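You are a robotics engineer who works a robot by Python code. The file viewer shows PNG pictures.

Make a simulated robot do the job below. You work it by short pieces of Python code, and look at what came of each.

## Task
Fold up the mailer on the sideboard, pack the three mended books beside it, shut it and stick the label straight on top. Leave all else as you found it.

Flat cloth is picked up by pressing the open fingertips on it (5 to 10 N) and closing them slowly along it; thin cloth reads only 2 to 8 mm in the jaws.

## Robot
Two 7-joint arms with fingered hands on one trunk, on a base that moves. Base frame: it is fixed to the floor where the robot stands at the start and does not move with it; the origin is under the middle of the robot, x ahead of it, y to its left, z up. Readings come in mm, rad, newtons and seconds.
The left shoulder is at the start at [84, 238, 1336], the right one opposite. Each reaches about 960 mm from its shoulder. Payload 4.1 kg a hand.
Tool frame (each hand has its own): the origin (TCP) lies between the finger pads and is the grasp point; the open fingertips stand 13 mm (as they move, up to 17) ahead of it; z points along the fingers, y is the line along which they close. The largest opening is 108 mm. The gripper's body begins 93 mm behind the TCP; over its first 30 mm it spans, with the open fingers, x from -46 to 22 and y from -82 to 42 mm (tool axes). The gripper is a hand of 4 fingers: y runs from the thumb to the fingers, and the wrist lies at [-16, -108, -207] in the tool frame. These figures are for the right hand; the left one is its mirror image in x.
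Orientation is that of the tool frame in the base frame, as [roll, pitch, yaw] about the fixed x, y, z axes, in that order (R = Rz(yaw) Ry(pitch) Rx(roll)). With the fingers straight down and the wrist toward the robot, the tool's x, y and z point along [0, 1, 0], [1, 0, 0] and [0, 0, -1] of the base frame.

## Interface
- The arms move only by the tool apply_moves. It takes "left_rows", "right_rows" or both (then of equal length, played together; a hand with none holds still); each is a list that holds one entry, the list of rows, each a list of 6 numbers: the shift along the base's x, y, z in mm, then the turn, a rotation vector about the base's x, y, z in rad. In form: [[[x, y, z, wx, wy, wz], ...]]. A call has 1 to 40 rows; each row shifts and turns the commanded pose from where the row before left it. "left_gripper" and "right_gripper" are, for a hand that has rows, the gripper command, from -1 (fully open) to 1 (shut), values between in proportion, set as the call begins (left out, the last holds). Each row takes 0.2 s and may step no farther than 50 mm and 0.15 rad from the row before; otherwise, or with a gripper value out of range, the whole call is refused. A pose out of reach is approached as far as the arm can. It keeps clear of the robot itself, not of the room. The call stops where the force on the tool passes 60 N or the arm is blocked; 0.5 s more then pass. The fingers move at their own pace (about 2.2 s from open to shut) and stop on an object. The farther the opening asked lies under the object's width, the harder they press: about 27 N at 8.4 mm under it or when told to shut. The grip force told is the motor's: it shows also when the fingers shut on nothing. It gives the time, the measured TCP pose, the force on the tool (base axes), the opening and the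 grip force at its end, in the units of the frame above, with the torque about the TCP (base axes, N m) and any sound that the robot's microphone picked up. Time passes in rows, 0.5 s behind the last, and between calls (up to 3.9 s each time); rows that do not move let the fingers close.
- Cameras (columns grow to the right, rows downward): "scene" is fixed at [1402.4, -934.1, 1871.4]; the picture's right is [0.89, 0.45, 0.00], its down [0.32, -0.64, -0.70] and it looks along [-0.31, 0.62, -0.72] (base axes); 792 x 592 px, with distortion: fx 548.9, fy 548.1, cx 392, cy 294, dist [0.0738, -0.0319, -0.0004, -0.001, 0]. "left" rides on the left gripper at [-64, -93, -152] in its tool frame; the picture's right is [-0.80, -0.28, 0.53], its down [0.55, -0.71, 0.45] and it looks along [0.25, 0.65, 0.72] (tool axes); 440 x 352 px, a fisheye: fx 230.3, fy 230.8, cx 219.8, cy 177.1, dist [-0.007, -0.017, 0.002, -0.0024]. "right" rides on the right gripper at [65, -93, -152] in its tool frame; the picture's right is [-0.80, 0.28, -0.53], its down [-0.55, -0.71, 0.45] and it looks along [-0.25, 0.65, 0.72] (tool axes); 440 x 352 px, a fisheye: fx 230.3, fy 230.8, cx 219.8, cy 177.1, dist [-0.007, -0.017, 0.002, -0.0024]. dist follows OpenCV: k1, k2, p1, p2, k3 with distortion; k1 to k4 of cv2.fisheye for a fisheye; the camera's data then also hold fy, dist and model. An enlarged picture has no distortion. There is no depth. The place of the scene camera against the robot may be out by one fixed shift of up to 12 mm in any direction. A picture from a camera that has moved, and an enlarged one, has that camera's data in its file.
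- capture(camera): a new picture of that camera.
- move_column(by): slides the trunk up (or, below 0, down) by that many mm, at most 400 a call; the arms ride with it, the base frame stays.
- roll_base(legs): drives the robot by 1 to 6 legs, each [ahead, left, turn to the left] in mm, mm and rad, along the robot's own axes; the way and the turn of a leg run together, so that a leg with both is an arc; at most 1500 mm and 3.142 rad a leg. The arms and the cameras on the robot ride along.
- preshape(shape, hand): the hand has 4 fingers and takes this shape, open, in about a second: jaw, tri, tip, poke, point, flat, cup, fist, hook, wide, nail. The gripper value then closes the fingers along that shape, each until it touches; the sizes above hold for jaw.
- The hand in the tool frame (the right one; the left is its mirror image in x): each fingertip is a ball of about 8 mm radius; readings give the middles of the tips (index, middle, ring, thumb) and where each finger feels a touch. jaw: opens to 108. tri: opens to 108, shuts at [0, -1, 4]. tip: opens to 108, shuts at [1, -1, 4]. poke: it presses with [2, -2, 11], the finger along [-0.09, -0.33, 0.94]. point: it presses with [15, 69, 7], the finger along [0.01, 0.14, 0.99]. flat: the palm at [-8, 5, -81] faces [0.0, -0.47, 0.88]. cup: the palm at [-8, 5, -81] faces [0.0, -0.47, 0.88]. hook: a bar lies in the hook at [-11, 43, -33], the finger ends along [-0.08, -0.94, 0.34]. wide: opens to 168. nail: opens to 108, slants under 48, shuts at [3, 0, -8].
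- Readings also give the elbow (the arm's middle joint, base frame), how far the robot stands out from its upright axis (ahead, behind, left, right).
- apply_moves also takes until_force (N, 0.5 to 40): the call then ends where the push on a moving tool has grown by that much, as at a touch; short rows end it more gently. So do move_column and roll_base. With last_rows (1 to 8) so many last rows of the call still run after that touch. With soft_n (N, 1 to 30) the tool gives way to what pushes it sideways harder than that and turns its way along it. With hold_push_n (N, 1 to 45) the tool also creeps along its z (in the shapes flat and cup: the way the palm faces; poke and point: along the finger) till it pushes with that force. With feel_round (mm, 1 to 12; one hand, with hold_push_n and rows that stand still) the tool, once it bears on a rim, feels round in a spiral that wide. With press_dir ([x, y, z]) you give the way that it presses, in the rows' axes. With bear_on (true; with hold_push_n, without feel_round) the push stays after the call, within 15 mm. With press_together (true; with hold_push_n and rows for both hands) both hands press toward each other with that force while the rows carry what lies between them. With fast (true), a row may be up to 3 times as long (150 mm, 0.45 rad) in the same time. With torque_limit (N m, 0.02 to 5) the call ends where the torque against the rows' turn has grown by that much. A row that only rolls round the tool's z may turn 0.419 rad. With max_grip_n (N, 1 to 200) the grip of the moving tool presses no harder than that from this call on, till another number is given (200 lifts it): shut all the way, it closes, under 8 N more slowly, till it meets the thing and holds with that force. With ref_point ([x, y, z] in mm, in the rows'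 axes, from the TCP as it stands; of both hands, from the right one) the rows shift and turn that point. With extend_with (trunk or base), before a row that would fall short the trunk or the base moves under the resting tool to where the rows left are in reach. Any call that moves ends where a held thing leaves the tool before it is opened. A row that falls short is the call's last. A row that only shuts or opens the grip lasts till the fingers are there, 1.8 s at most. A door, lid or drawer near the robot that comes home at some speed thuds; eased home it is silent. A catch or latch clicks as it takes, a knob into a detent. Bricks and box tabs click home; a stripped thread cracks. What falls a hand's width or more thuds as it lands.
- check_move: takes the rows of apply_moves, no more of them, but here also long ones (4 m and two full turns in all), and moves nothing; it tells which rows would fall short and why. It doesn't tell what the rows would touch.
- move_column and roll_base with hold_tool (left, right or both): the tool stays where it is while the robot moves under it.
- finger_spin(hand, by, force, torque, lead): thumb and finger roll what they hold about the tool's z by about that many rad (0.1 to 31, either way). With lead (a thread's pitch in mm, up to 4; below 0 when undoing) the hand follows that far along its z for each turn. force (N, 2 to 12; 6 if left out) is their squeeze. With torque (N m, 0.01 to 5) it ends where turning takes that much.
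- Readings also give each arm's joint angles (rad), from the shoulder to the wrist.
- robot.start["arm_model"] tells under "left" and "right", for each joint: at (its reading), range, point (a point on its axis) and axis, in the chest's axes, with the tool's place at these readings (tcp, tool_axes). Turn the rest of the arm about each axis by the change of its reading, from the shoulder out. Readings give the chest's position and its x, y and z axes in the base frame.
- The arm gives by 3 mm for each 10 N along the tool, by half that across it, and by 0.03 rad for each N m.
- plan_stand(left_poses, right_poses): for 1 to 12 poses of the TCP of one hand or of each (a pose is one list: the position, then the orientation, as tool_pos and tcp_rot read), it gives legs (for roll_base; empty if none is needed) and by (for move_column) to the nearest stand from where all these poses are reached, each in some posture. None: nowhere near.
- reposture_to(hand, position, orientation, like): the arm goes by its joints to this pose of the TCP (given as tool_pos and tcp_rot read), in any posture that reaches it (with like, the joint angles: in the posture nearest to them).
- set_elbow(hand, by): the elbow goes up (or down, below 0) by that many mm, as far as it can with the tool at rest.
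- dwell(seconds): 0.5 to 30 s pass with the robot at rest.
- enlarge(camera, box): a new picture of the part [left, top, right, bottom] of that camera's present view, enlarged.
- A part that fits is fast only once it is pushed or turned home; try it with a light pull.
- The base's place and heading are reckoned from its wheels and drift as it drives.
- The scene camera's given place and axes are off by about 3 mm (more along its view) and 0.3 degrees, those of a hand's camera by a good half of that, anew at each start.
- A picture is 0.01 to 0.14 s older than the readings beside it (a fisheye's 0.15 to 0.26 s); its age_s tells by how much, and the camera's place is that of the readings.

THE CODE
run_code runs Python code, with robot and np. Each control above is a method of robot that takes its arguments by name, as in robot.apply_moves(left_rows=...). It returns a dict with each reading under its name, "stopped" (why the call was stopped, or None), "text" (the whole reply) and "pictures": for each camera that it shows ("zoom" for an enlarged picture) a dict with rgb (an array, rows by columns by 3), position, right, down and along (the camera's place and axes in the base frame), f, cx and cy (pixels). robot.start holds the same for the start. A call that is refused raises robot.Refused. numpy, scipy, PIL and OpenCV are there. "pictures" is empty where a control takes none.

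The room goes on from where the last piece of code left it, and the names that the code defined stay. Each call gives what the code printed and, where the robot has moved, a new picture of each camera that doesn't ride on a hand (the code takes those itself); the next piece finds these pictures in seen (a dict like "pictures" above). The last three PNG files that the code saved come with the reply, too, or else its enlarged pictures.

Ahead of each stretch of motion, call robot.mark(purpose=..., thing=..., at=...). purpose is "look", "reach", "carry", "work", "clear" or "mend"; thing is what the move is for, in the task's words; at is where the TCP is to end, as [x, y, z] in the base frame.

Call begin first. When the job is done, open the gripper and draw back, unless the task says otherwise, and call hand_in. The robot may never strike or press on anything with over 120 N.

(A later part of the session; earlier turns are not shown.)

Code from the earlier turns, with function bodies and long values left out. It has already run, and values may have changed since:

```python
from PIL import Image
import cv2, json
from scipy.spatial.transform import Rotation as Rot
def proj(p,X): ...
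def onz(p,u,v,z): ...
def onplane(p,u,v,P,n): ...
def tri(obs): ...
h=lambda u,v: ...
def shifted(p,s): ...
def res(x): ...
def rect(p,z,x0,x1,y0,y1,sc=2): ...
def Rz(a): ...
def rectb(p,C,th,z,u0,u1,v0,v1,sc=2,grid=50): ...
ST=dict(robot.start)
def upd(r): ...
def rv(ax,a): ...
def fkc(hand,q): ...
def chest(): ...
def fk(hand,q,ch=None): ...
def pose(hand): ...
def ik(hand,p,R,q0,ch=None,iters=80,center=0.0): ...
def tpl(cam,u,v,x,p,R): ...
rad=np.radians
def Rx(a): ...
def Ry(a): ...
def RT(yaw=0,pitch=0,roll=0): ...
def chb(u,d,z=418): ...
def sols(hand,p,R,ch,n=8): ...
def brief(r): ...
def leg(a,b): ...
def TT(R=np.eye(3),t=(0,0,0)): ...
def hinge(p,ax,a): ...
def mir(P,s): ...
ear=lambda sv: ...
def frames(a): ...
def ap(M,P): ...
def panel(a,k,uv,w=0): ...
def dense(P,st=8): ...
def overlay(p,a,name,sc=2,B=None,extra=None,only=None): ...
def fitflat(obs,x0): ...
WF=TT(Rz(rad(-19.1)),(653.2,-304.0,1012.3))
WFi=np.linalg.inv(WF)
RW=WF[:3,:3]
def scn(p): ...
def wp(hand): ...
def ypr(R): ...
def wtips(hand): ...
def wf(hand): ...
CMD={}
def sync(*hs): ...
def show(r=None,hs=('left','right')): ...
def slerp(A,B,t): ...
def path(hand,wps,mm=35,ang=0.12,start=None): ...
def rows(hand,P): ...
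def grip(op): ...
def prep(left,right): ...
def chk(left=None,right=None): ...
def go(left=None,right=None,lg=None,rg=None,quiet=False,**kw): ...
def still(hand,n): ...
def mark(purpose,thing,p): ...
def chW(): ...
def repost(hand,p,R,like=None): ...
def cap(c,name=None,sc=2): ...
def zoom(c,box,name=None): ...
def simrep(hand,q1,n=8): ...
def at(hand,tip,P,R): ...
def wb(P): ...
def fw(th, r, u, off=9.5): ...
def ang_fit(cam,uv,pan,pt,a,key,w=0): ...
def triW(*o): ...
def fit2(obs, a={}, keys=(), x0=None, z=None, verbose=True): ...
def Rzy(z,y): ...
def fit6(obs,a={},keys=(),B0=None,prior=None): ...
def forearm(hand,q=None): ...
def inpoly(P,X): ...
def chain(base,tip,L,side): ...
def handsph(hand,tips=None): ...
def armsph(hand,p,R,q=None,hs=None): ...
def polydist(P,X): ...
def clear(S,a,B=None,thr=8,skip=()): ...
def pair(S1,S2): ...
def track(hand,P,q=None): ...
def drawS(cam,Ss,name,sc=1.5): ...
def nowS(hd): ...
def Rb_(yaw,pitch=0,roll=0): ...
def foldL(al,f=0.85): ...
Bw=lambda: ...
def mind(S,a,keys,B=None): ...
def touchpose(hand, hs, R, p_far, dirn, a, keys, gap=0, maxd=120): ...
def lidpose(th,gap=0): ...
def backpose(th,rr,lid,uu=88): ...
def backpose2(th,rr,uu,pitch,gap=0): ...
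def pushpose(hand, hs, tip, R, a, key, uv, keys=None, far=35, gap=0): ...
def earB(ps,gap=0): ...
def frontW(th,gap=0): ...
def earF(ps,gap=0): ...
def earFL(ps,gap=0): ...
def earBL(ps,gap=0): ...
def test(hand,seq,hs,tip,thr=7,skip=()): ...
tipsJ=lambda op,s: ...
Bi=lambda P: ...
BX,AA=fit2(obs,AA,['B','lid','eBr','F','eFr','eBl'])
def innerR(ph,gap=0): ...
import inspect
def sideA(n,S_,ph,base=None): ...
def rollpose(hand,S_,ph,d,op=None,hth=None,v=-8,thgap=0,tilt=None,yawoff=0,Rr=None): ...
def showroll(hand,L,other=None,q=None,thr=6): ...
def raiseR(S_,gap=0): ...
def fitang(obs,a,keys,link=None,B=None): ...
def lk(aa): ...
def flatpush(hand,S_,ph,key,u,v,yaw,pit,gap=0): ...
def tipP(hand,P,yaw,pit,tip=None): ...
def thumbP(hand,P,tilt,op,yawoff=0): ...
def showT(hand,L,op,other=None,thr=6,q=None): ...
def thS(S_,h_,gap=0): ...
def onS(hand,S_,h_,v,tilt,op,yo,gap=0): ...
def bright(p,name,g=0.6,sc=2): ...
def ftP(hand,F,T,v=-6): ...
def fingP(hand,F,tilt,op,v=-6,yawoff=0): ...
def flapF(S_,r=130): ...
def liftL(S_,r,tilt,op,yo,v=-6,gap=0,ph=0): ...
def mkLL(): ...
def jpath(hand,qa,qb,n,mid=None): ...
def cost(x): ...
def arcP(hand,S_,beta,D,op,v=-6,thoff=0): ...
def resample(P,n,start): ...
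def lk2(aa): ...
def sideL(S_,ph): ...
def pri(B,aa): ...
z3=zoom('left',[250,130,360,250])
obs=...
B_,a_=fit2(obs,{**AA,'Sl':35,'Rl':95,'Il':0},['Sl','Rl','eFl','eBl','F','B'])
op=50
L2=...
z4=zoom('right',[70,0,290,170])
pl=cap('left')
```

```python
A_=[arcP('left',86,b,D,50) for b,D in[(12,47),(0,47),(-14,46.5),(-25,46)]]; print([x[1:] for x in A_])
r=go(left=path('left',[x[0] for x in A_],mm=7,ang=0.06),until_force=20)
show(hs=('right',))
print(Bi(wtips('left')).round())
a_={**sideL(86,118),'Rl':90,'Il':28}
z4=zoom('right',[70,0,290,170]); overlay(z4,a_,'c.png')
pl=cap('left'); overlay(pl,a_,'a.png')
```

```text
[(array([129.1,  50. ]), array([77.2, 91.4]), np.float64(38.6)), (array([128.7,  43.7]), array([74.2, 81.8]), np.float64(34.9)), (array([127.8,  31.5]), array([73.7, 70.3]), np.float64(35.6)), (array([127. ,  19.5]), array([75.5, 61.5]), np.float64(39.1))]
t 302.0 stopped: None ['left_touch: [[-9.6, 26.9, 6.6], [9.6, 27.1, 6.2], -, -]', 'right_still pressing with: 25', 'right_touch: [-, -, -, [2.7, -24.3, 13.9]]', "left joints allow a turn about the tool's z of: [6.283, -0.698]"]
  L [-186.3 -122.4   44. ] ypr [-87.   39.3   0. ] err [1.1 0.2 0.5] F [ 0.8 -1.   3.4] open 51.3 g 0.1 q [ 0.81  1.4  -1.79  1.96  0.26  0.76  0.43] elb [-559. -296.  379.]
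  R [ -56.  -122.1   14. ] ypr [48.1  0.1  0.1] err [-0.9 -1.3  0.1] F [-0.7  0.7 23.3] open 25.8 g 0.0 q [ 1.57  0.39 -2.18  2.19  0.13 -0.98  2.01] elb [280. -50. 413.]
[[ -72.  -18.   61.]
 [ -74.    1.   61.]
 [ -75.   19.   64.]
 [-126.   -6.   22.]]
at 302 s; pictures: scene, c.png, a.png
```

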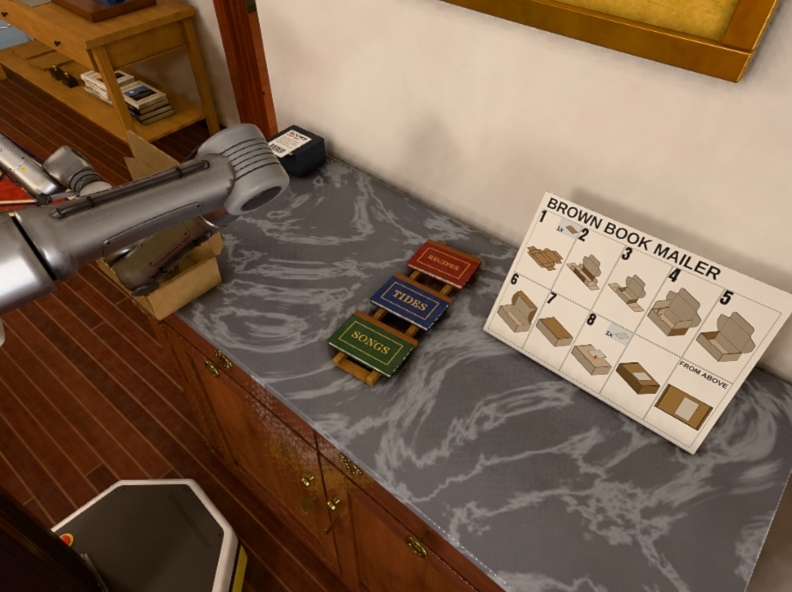

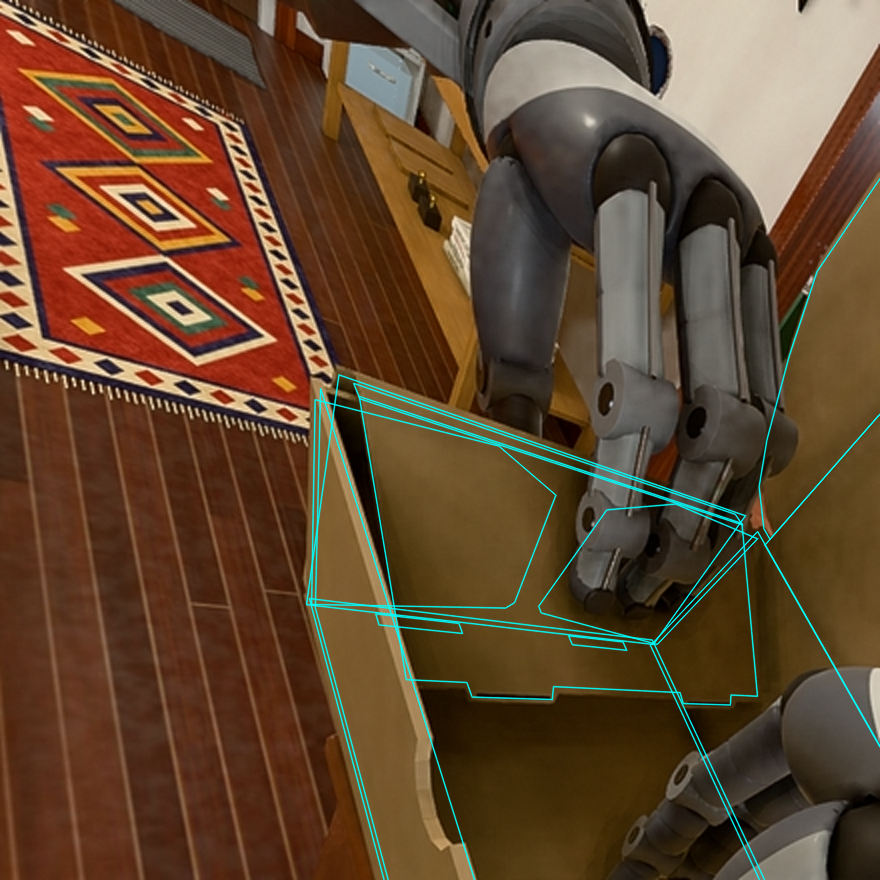

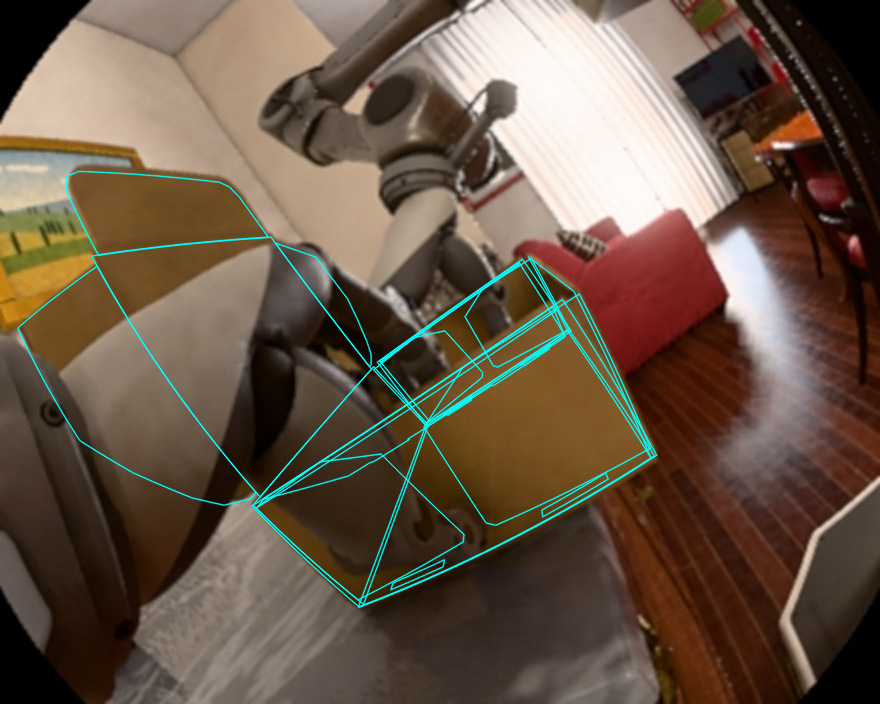

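```python
P2,o2=ftP('left',(72,42),(126.5,24)); P3,o3=ftP('left',(81,27),(126,23)); print(o2,o3)
mark('work','mailer: press the left inner wall against the ears',P3[0])
r=go(left=path('left',[P2],mm=8,ang=0.09),lg=grip(o2),max_grip_n=200)
r=go(left=path('left',[P3],mm=8,ang=0.09),lg=grip(o3))
print(Bi(wtips('left')).round())
P4=thumbP('left',(125.5,-6,24),12,12,0)
r=go(left=path('left',[P4],mm=3,ang=0.04)+[P4]*3,lg=1)
show(hs=('right',)); print(Bi(wtips('left')).round())
a_={**sideL(90,180),'Rl':90,'Il':90}
z4=zoom('right',[90,40,290,170]); overlay(z4,a_,'c.png')
```

```text
40.89555731936053 28.67742799230607
t 303.6 stopped: None ['left_touch: [[-9.0, 20.7, 6.8], -, -, [2.0, -20.2, 4.7]]', 'right_still pressing with: 25', 'right_touch: [[12.7, 21.1, 13.5], -, -, [2.8, -25.1, 12.0]]', "left joints allow a turn about the tool's z of: [4.363, -1.396]"]
  L [-185.9 -120.8   35.5] ypr [-86.8  18.3   0. ] err [-1.5  1.  -0.9] F [-1.3  0.8  1.1] open 35.8 g 1.8 q [ 1.06  1.43 -1.97  2.1   0.02  0.36  0.73] elb [-551. -275.  423.]
t 305.1 stopped: None ['left_touch: [[-8.2, 10.9, 4.2], -, -, [0.4, -12.9, 2.7]]', 'right_still pressing with: 25', 'right_touch: [-, -, -, [3.3, -24.0, 13.0]]', "left joints allow a turn about the tool's z of: [4.538, -1.396]"]
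  L [-188.6 -119.3   29.4] ypr [-86.6   5.3  -0.1] err [-0.6  1.8  0.9] F [-6.   0.2  3.3] open 25.0 g 5.2 q [ 1.37  1.35 -2.27  2.14 -0.13  0.17  0.96] elb [-524. -233.  464.]
[[ -88.  -14.   27.]
 [ -87.    5.   28.]
 [ -84.   22.   30.]
 [-123.   -5.   25.]]
t 306.9 stopped: None ['left_mean force: [-4.2, 1.62, 0.0]', 'left_touch: [[-9.3, 5.7, 3.2], [10.2, 5.1, 1.9], [26.9, 6.2, -2.3], [-0.6, -5.3, 1.9]]', 'right_mean force: [2.51, -0.62, 23.85]', 'right_still pressing with: 25', 'right_touch: [[12.0, 20.8, 12.9], -, -, [2.6, -25.2, 12.9]]', "left joints allow a turn about the tool's z of: [4.363, -1.571]"]
  L [-198.2 -117.6   28.5] ypr [-86.9  11.7   0.1] err [-1.7  2.6 -1.9] F [-5.   0.3  0.6] open 9.3 g 26.8 q [ 1.2   1.41 -2.11  2.1  -0.07  0.29  0.84] elb [-542. -262.  441.]
  R [ -55.7 -121.2   14.4] ypr [48.1  0.3  0.2] err [-0.6 -0.4  0.5] F [ 2.  -0.3 25.2] open 27.8 g 0.1 q [ 1.56  0.39 -2.18  2.19  0.13 -0.98  2.01] elb [282. -52. 415.]
[[-103.  -12.   26.]
 [-102.    7.   28.]
 [-103.   24.   32.]
 [-123.   -4.   25.]]
at 307 s; pictures: scene, c.png
```

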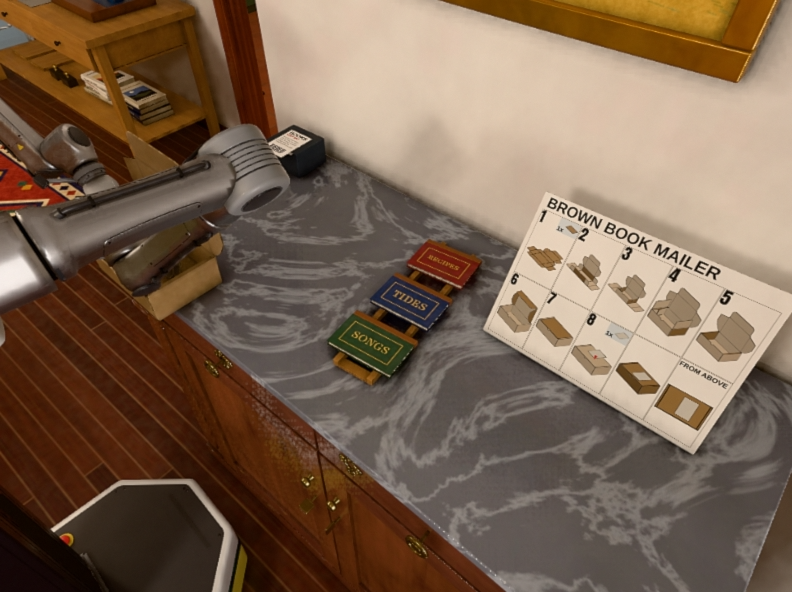

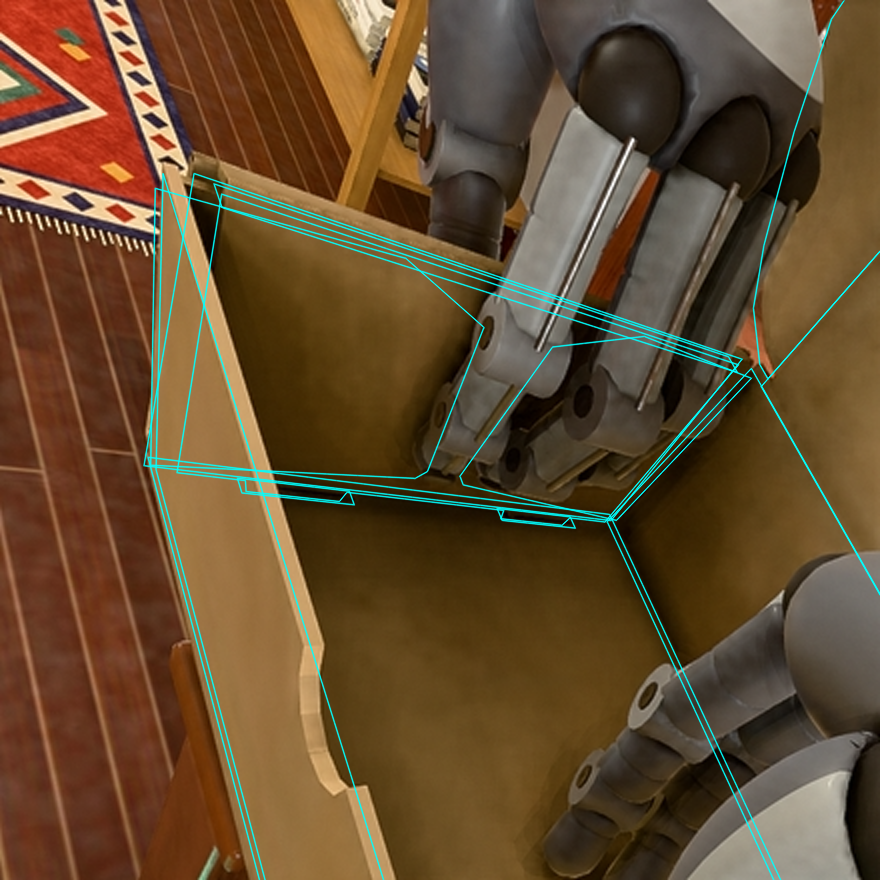

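```python
sync('left'); p,Rl_=CMD['left']; th_=wtips('left')[3]
Rn=Rb_(-90,0); pn=th_+Rn@Rl_.T@(p-th_)+[0,0,-7]
mark('work','mailer: press the left tabs home',pn)
r=go(left=path('left',[(pn,Rn)],mm=2,ang=0.04)+[(pn,Rn)]*2)
print(Bi(wtips('left')).round())
z4=zoom('right',[100,60,280,150]); bright(z4,'c.png',g=0.45)
```

```text
t 309.1 stopped: None ['left_mean force: [-6.36, 3.58, 17.92]', 'left_touch: [[-10.6, 3.3, 3.5], [10.1, 4.1, 2.5], [27.7, 3.9, -1.9], [-0.7, -5.4, 2.1]]', 'right_mean force: [2.73, -0.34, 25.67]', 'right_still pressing with: 25', 'right_touch: [[12.9, 20.7, 13.1], -, -, [3.0, -25.2, 13.6]]', "left joints allow a turn about the tool's z of: [4.538, -1.396]", 'heard: click, click']
  L [-195.9 -117.9   26.8] ypr [-86.9   0.7   0.1] err [ 2.  -0.3  7.2] F [-6.7  1.2 17.3] open 9.4 g 27.5 q [ 1.47  1.31 -2.38  2.15 -0.16  0.12  1.02] elb [-511. -214.  482.]
[[-103.  -14.   23.]
 [-102.    6.   24.]
 [-101.   23.   28.]
 [-122.   -4.   24.]]
at 309 s; pictures: scene, c.png
```

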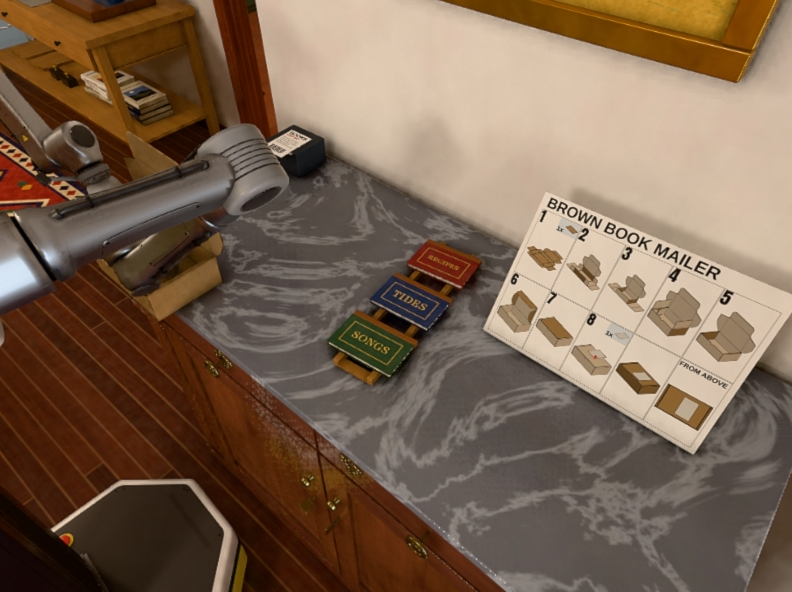

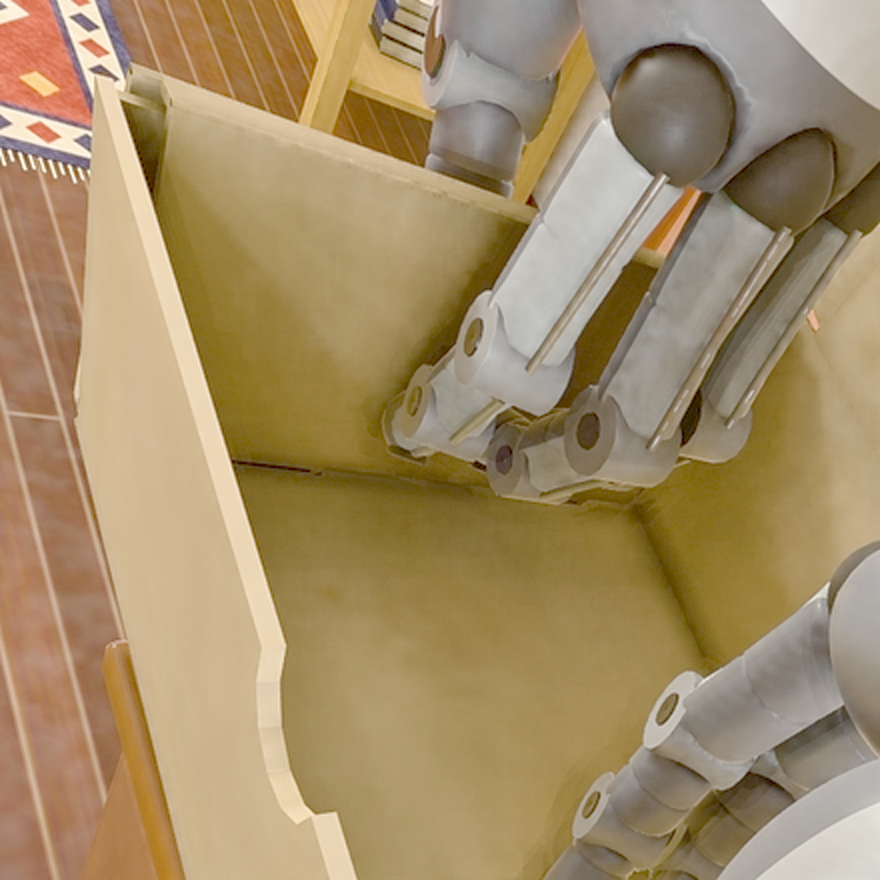

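```python
AA.update(Sl=90,Rl=90,Il=90,eFl=90,eBl=90,F=85,B=85)
zg=zoom('scene',[320,300,430,392],'a.png'); zb=zoom('scene',[360,262,460,340],'b.png'); zr=zoom('scene',[398,228,492,298],'c.png')
```

```text
at 309 s; pictures: a.png, b.png, c.png
```

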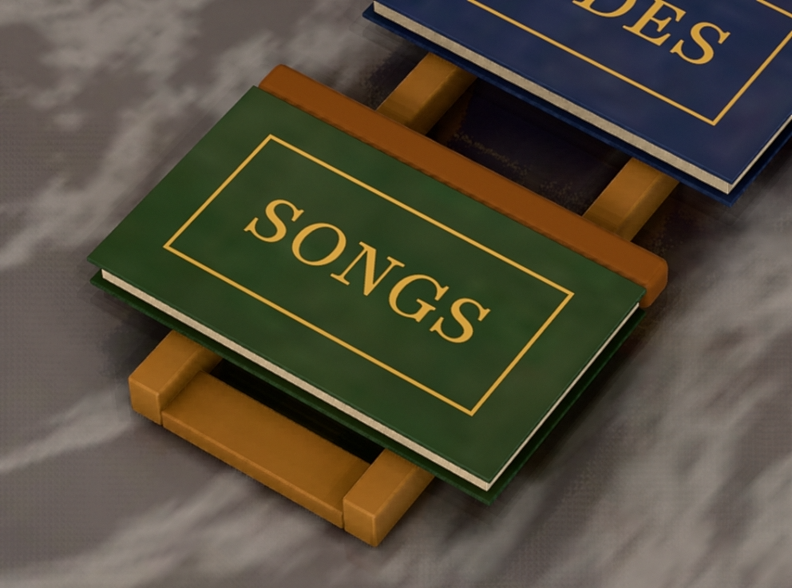

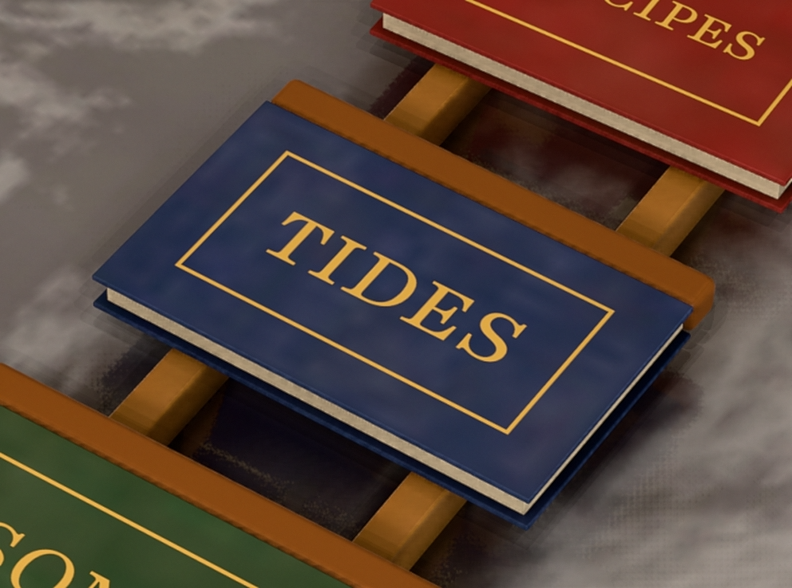

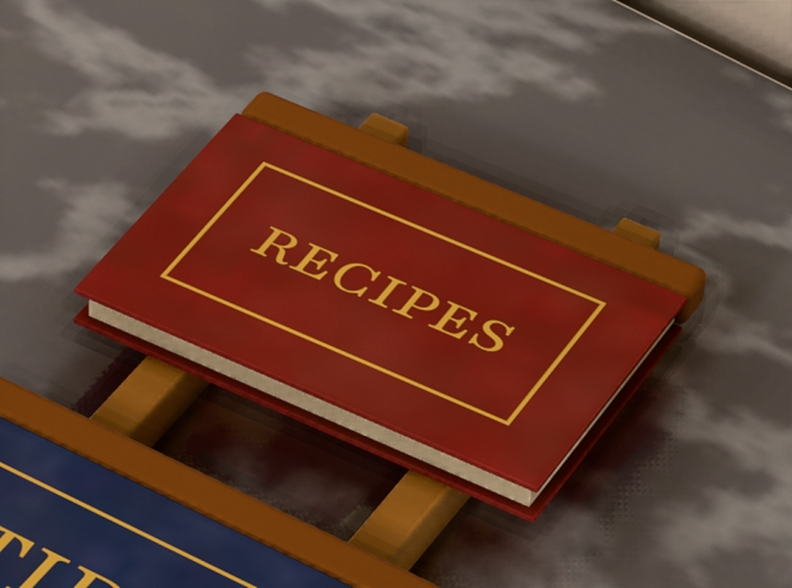

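```python
ZT=1012.3-1.5
def Wz(p,u,v,z): return ap(WFi,onz(p,u,v,1012.3+z))
def height(p,bot,top,zb):
    X=Wz(p,*bot,zb); zs=np.linspace(zb,zb+40,401); e=[np.linalg.norm(proj(p,ap(WF,[X[0],X[1],z]))[0]-top) for z in zs]; return X.round(1),round(zs[np.argmin(e)],1),round(min(e),1)
print('rail',height(zg,(376,546),(376,514),-1.5),height(zg,(162,425),(160,394),-1.5))
zr_=height(zg,(376,546),(376,514),-1.5)[1]
BK={}
for nm,p,bot,top,pts in[('green',zg,(490,505),(487,481),[(87,260),(487,481),(646,288),(254,85),(281,64),(668,260)]),('blue',zb,(528,529),(527,504),[(92,279),(527,504),(693,306),(266,101),(294,80),(715,279)]),('red',zr,(534,521),(533,490),[(74,292),(533,490),(686,298),(238,113),(264,91),(707,270)])]:
    X,zt,e=height(p,bot,top,zr_); Q=np.array([Wz(p,*q,zt) for q in pts])
    d=(Q[1]-Q[0])+(Q[2]-Q[3]); yaw=np.degrees(np.arctan2(d[1],d[0])); Rk=Rz(rad(yaw)); loc=(Q-Q[0])@Rk
    print(nm,'ztop',zt,e,'yaw',round(yaw,1),Q[0].round(1),loc[:,:2].round(1).tolist())
    Lk=(loc[1,0]+loc[2,0]-loc[3,0])/2; Wk=(loc[4,1]+loc[5,1])/2+1.5
    BK[nm]=dict(c=Q[0]+Rk@[Lk/2,Wk/2,0],yaw=yaw,L=Lk,W=Wk,zt=zt,zb=zr_)
print(BK)
print('rails',[Wz(zg,*q,zr_).round() for q in[(128,377),(160,394),(343,497),(376,514)]],[Wz(zr,*q,zr_).round() for q in[(374,113),(408,126),(624,217),(660,232)]])
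```

```text
rail (array([462.8,  18.3,  -1.5]), np.float64(14.7), np.float64(1.2)) (array([384.8,   2.5,  -1.5]), np.float64(13.9), np.float64(1.3))
green ztop 26.6 3.1 yaw 11.2 [338.5  14.9  26.6] [[0.0, 0.0], [148.1, 0.1], [148.0, 86.5], [-1.0, 86.6], [0.8, 98.8], [147.8, 99.5]]
blue ztop 24.9 3.0 yaw 10.3 [314.1 152.8  24.9] [[0.0, 0.0], [144.3, -0.4], [143.5, 87.3], [-1.1, 86.9], [0.6, 99.0], [143.2, 99.8]]
red ztop 25.8 5.2 yaw 12.2 [291.  288.4  25.8] [[0.0, 0.0], [138.5, 0.4], [138.7, 87.2], [-0.6, 87.6], [0.7, 99.7], [138.4, 100.2]]
{'green': {'c': array([401.53,  78.73,  26.6 ]), 'yaw': np.float64(11.235721752640417), 'L': np.float64(148.5722081931921), 'W': np.float64(100.69493981775125), 'zt': np.float64(26.6), 'zb': np.float64(14.7)}, 'blue': {'c': array([376.09, 215.39,  24.9 ]), 'yaw': np.float64(10.32507157827149), 'L': np.float64(144.4114502076407), 'W': np.float64(100.88047077378883), 'zt': np.float64(24.9), 'zb': np.float64(14.7)}, 'red': {'c': array([348.1 , 352.65,  25.8 ]), 'yaw': np.float64(12.219851181439854), 'L': np.float64(138.8929451983979), 'W': np.float64(101.49129577420815), 'zt': np.float64(25.8), 'zb': np.float64(14.7)}}
rails [array([374.,  -0.,  15.]), array([386.,   3.,  15.]), array([452.,  16.,  15.]), array([463.,  19.,  15.])] [array([290., 411.,  15.]), array([301., 414.,  15.]), array([368., 427.,  15.]), array([379., 429.,  15.])]
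at 309 s; pictures: none, as the robot has not moved
```

```python
import datetime; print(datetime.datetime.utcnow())
def base_pose(p,R): return [*ap(WF,p).tolist(),*Rot.from_matrix(RW@R).as_euler('xyz').tolist()]
GP={}
for nm,b in BK.items():
    R=RT(b['yaw'],0); p=np.array([*b['c'][:2],24.0])+R@[4,0,0]; GP[nm]=(p,R)
    ch=chW()
    for dz in(0,-100,-160):
        c2=ch.copy(); c2[2,3]+=dz
        so=sols('right',p,R,c2,n=5); print(nm,dz,[(round(m,2),q,e.round()) for m,q,e in so[:1]])
print(robot.plan_stand(right_poses=[base_pose(*GP[k]) for k in GP]+[base_pose(np.array([35,20,12.]),RT(4,0))])['text'])
```

```text
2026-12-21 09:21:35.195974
Traceback (most recent call last):
  File "code152", line 8, in <module>
    c2=ch.copy(); c2[2,3]+=dz
       ^^^^^^^
AttributeError: 'tuple' object has no attribute 'copy'
at 309 s; pictures: none, as the robot has not moved
```

```python
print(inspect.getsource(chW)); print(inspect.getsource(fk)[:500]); print(chW())
def chz(dz):
    c=chW(); return tuple((x+[0,0,dz]) if np.shape(x)==(3,) else x for x in c)
for nm,b in BK.items():
    R=RT(b['yaw'],0); p=np.array([*b['c'][:2],24.0])+R@[4,0,0]; GP[nm]=(p,R)
    for dz in(0,-100,-160):
        so=sols('right',p,R,chz(dz),n=5); print(nm,dz,[(round(m,2),q,e.round()) for m,q,e in so[:1]])
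print(robot.plan_stand(right_poses=[base_pose(*GP[k]) for k in GP]+[base_pose(np.array([35,20,12.]),RT(4,0))])['text'])
```

```text
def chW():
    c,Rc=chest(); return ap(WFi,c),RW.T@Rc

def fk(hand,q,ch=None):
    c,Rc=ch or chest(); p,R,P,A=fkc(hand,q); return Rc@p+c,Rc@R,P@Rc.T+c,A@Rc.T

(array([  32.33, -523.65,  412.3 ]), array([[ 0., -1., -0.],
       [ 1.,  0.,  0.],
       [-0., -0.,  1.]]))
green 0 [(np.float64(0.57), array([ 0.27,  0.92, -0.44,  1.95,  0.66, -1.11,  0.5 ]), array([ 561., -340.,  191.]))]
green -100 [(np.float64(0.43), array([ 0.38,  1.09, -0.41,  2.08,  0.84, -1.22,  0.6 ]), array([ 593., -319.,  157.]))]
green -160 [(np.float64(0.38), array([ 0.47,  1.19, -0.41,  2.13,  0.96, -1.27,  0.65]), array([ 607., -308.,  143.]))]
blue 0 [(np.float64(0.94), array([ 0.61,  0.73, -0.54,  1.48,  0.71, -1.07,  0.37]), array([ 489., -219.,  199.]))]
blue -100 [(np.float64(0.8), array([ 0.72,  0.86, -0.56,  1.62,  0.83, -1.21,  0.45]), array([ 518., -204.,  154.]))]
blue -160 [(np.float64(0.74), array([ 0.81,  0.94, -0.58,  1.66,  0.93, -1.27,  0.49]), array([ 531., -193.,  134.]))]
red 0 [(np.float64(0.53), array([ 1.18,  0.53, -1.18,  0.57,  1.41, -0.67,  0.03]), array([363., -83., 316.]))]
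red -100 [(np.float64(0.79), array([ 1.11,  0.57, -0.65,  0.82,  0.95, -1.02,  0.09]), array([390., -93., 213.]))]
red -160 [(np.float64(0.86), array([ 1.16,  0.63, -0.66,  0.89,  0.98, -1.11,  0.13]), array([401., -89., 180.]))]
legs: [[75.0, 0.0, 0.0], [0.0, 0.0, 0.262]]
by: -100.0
at 309 s; pictures: scene
```

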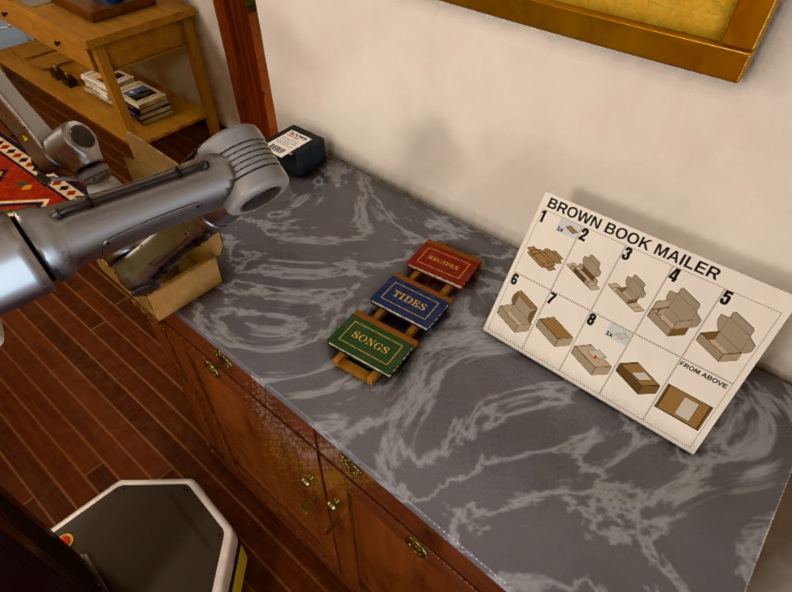

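```python
p0,R0=CMD['right']; pG,RG=GP['green']; pUp=pG+[0,0,85]
mark('clear','mailer',p0+[0,0,110])
r=go(right=path('right',[(p0+[0,0,36],R0,12)]),quiet=True); print(r['stopped']); sync('right')
p0,R0=CMD['right']
BXf=WF@TT(Rz(rad(4)),(35,20,0.5)); pl_,Rl_=CMD['left']; pl_=pl_+[0,0,6.5]
D_=(WFi@BXf)@np.linalg.inv(Bw()); plf=ap(D_,pl_); Rlf=D_[:3,:3]@Rl_
PR0=path('right',[(np.array([p0[0],p0[1],125]),R0)],mm=30)
PL=[(pl_,Rl_)]*len(PR0)
PR1=path('right',[(np.array([90,-105,150]),RT(35,0)),(np.array([280,-30,150]),RT(18,0)),(pUp,RG)],mm=42,start=PR0[-1])
n=len(PR1); ts=np.sin(np.linspace(0,np.pi/2,n+1)[1:])**2
PL+=[(pl_+(plf-pl_)*t,slerp(Rl_,Rlf,t)) for t in ts]; PR=PR0+PR1
hr=handsph('right',tipsJ(60,1))
for P,q,P2 in zip(PR,track('right',PR),PL):
    Bk=WF@TT(np.eye(3),P2[0]-pl_)@Bw(); print(P[0].round(),q,clear(armsph('right',*P,q,hr),AA,B=Bk,thr=15))
c=chk(left=PL,right=PR)
```

```text
None
  ik short [  90. -105.  150.] 10
  ik short [128. -90. 150.] 11
  ik short [166. -75. 150.] 9
[ -54. -122.   68.] [ 1.57  0.48 -2.07  2.3   0.22 -1.02  1.89] 
[ -54. -122.   97.] [ 1.57  0.52 -1.99  2.35  0.31 -1.06  1.81] 
[ -54. -122.  125.] [ 1.58  0.56 -1.91  2.4   0.39 -1.09  1.75] 
[ -18. -118.  131.] [ 1.52  0.66 -1.88  2.47  0.38 -1.14  1.72] 
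[  18. -114.  138.] [ 1.82  0.68 -2.21  2.49  0.21 -0.97  2.07] 
[  54. -109.  144.] [ 2.05  0.63 -2.51  2.49 -0.02 -0.85  2.43] 
[  90. -105.  150.] [ 2.03  0.74 -2.55  2.49 -0.04 -0.8   2.39] 
[128. -90. 150.] [ 1.97  0.89 -2.55  2.49 -0.02 -0.78  2.26] 
[166. -75. 150.] [ 1.93  1.04 -2.55  2.49 -0.   -0.76  2.16] 
[204. -60. 150.] [ 1.9   1.17 -2.55  2.49  0.03 -0.74  2.06] 
[242. -45. 150.] [ 1.77  1.33 -2.4   2.49  0.16 -0.75  1.85] 
[280. -30. 150.] [ 1.64  1.45 -2.24  2.47  0.28 -0.74  1.68] 
[309.  -3. 140.] [ 1.51  1.49 -2.1   2.38  0.36 -0.69  1.57] 
[339.  24. 130.] [ 1.41  1.5  -1.99  2.28  0.43 -0.64  1.48] 
[368.  51. 119.] [ 1.34  1.5  -1.9   2.18  0.51 -0.59  1.39] 
[398.  78. 109.] [ 1.28  1.48 -1.83  2.06  0.59 -0.54  1.31] 
check 16 rows: right hand would fall short: row 7, 8 (row 7: joint 3, 4 at its end (1 is at the shoulder); short by 5.0 mm and 0.0 rad; another posture of the arm reaches the last pose; with extend_with the robot looks for a place from which the rows are in reach)
left fingertips at the last pose, as now bent (base frame): [[589.0, -284.0, 1037.0], [595.0, -265.0, 1038.0], [601.0, -249.0, 1041.0], [573.0, -270.0, 1038.0]]
right fingertips at the last pose, as now bent (base frame): [[1048.0, -338.0, 1117.0], [1067.0, -340.0, 1117.0], [1085.0, -343.0, 1121.0], [1052.0, -380.0, 1118.0]]
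at 311 s; pictures: scene
```

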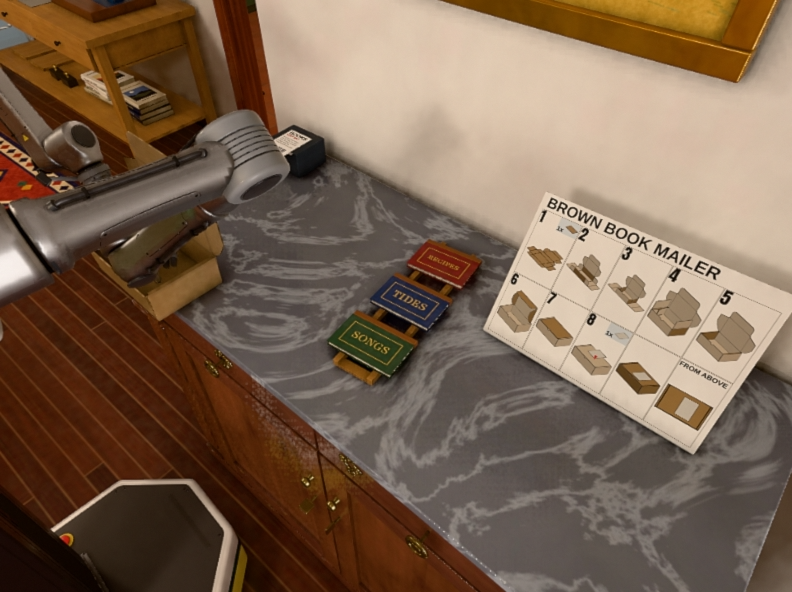

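```python
PR1=path('right',[(np.array([70,-108,135]),RT(40,-12)),(np.array([270,-20,135]),RT(20,-9)),(pUp,RG)],mm=42,start=PR0[-1])
n=len(PR1); ts=np.sin(np.linspace(0,np.pi/2,n+1)[1:])**2
PL=[(pl_,Rl_)]*len(PR0)+[(pl_+(plf-pl_)*t,slerp(Rl_,Rlf,t)) for t in ts]; PR=PR0+PR1
for i,(P,q,P2) in enumerate(zip(PR,track('right',PR),PL)):
    Bk=WF@TT(np.eye(3),P2[0]-pl_)@Bw(); print(P[0].round(),q[3].round(2),clear(armsph('right',*P,q,handsph('right',tipsJ(min(108,36+10*i),1))),AA,B=Bk,thr=15))
c=chk(left=PL,right=PR)
```

```text
[ -54. -122.   68.] 2.3 
[ -54. -122.   97.] 2.35 
[ -54. -122.  125.] 2.4 
[ -13. -117.  128.] 2.45 
[  29. -113.  132.] 2.49 
[  70. -108.  135.] 2.49 
[103. -93. 135.] 2.49 
[137. -79. 135.] 2.49 
[170. -64. 135.] 2.49 
[203. -49. 135.] 2.48 
[237. -35. 135.] 2.45 
[270. -20. 135.] 2.41 
[302.   4. 128.] 2.34 
[334.  29. 122.] 2.26 
[366.  53. 116.] 2.17 
[398.  78. 109.] 2.07 
check 16 rows: every row is in reach
left fingertips at the last pose, as now bent (base frame): [[589.0, -284.0, 1037.0], [595.0, -265.0, 1038.0], [601.0, -249.0, 1041.0], [573.0, -270.0, 1038.0]]
right fingertips at the last pose, as now bent (base frame): [[1048.0, -338.0, 1117.0], [1067.0, -340.0, 1117.0], [1085.0, -342.0, 1121.0], [1053.0, -380.0, 1118.0]]
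at 311 s; pictures: scene
```

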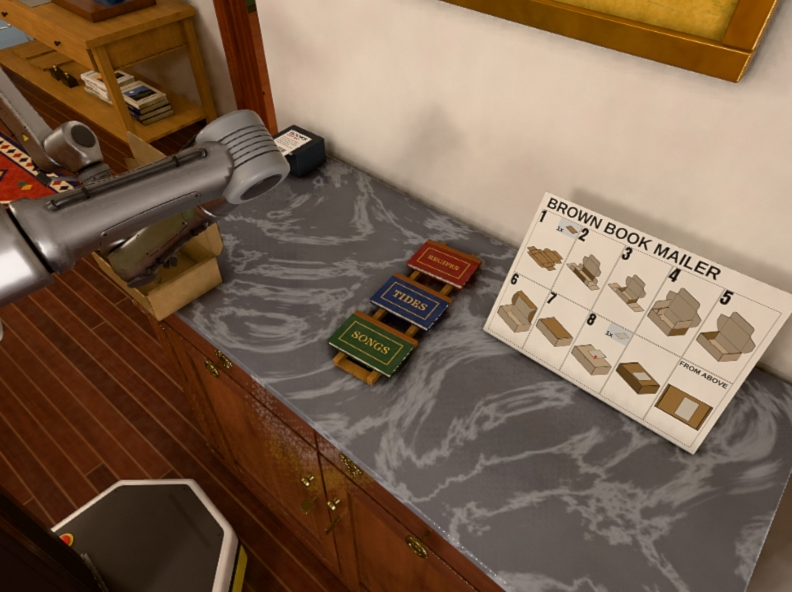

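```python
mark('carry','mailer: back to the middle of the sideboard',plf)
r=go(left=PL,right=PR,rg=-1)
BX=BXf
z5=zoom('scene',[140,110,340,330]); overlay(z5,AA,'a.png',sc=1)
pr=cap('right','b.png')
pl=cap('left'); overlay(pl,AA,'c.png')
```

```text
t 315.4 stopped: None ['left_touch: [[-10.1, 3.2, 3.4], [11.0, 4.3, 2.1], [26.9, 6.5, -1.4], [-0.9, -4.8, 1.6]]', "left joints allow a turn about the tool's z of: [5.061, -2.793]", "right joints allow a turn about the tool's z of: [2.094, -6.283]"]
  L [-73.2   8.8  27.4] ypr [-86.1   0.2   0.1] err [ 4.4 -0.1  1.3] F [1.  0.2 1.6] open 8.6 g 27.1 q [ 1.55  0.91 -2.27  1.84  0.06  0.16  1.18] elb [-393. -103.  474.]
  R [396.7  78.9 107.7] ypr [11.1  0.   0.1] err [-0.9  0.9 -1.3] F [-0.1 -0.1  0.6] open 105.0 g 0.0 q [ 1.46  1.45 -2.07  2.06  0.47 -0.49  1.49] elb [ 602. -259.  506.]
at 315 s; pictures: scene, a.png, b.png, c.png
```

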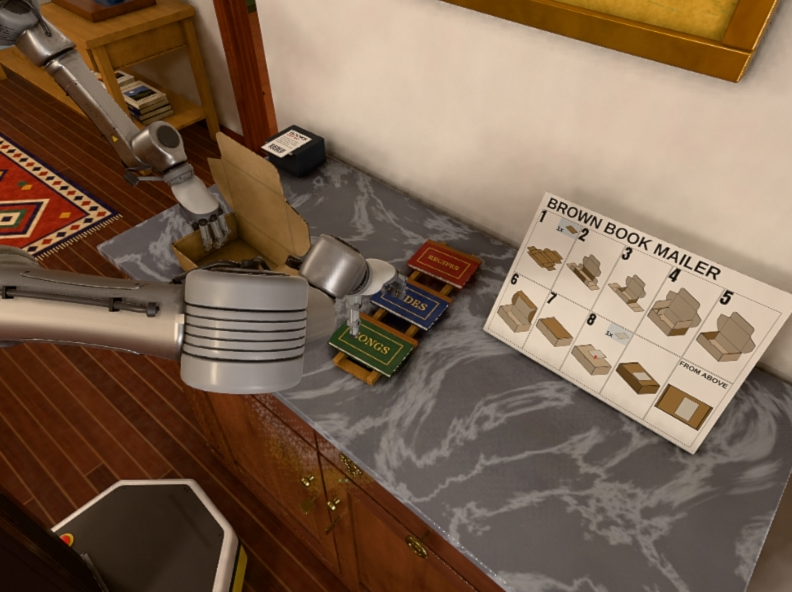

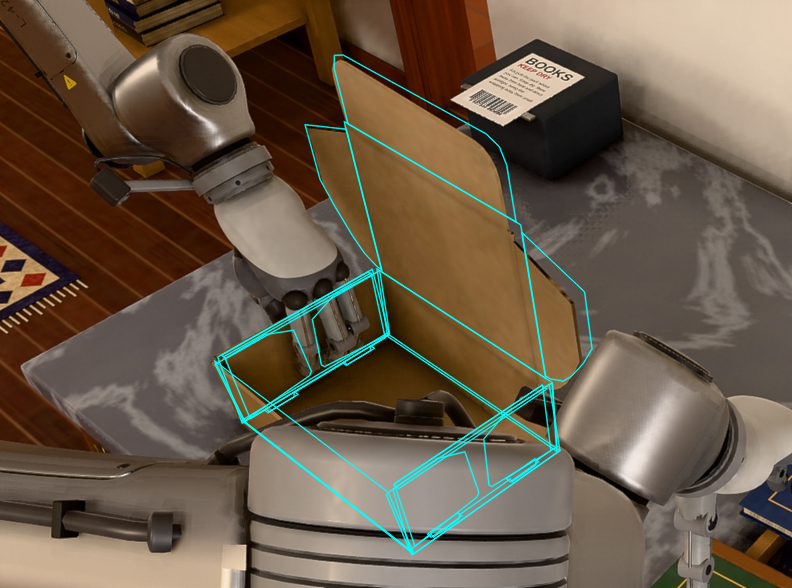

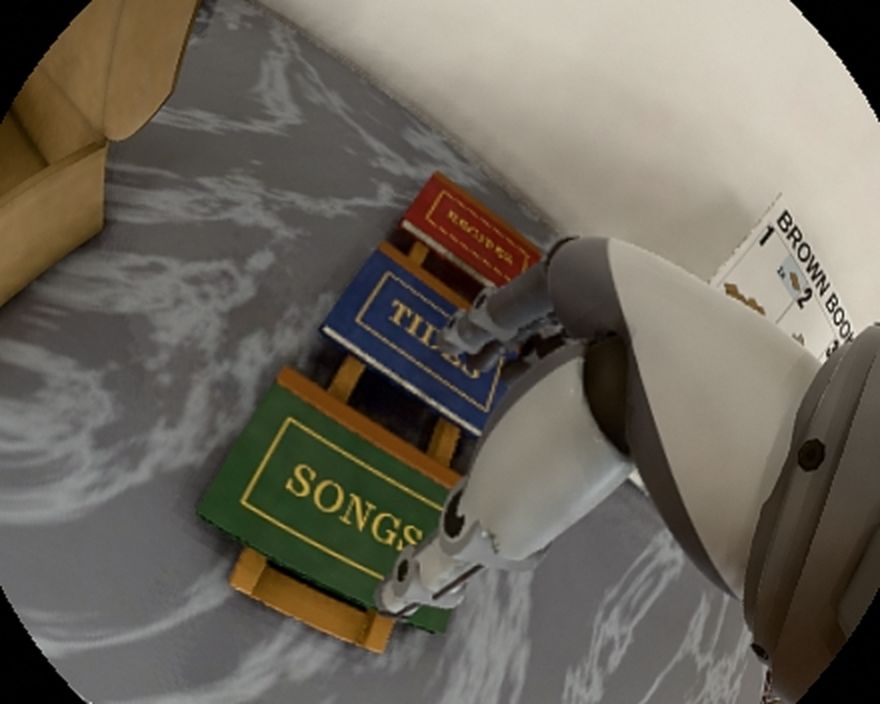

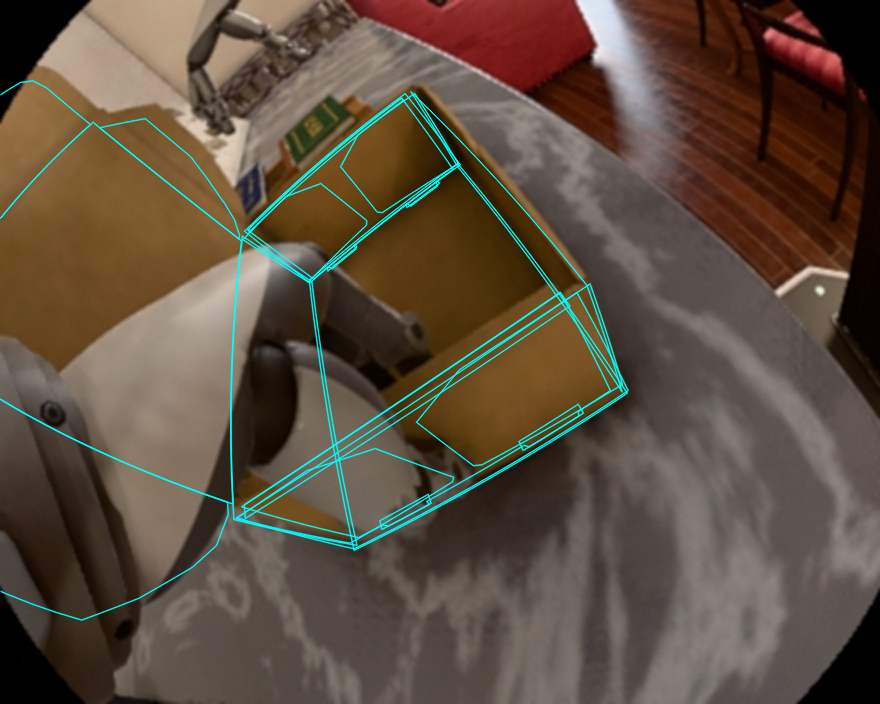

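```python
def bookedges(b):
    Rk=Rz(rad(b['yaw'])); L_,W_=b['L']/2,b['W']/2; c=np.array([*b['c'][:2],0])
    top=[(-L_,-W_,b['zt']),(L_,-W_,b['zt']),(L_,W_,b['zt']),(-L_,W_,b['zt'])]; bot=[(x,y,b['zb']) for x,y,z in top]
    return [ap(WF,np.array(dense(P))@Rk.T+c) for P in(top,bot)]
def drawL(p,Ls,name,sc=2,pts=None):
    im=cv2.resize(np.asarray(p['rgb']),None,fx=sc,fy=sc,interpolation=cv2.INTER_CUBIC)
    for X in Ls:
        uv=(proj(p,X)+.5)*sc-.5
        if np.isfinite(uv).all() and np.abs(uv).max()<1e4: cv2.polylines(im,[(uv*16).astype(np.int32)],True,(0,255,255),1,cv2.LINE_AA,4)
    if pts is not None:
        for q in (proj(p,pts)+.5)*sc-.5: cv2.circle(im,(int(round(q[0])),int(round(q[1]))),4,(255,0,255),1)
    Image.fromarray(im).save(name)
Rg1=zoom('right',[90,165,250,335]); Rg2=zoom('right',[150,75,290,225])
drawL(Rg1,sum([bookedges(b) for b in BK.values()],[]),'a.png'); drawL(Rg2,sum([bookedges(b) for b in BK.values()],[]),'b.png')
Rg3=zoom('right',[0,0,130,170]); overlay(Rg3,AA,'c.png')
print(ST['right_fingertips'])
```

```text
[[9.3, 59.1, 4.2], [-9.4, 62.5, 4.1], [-27.9, 61.7, -0.3], [-6.9, -60.8, 1.6]]
at 315 s; pictures: a.png, b.png, c.png
```

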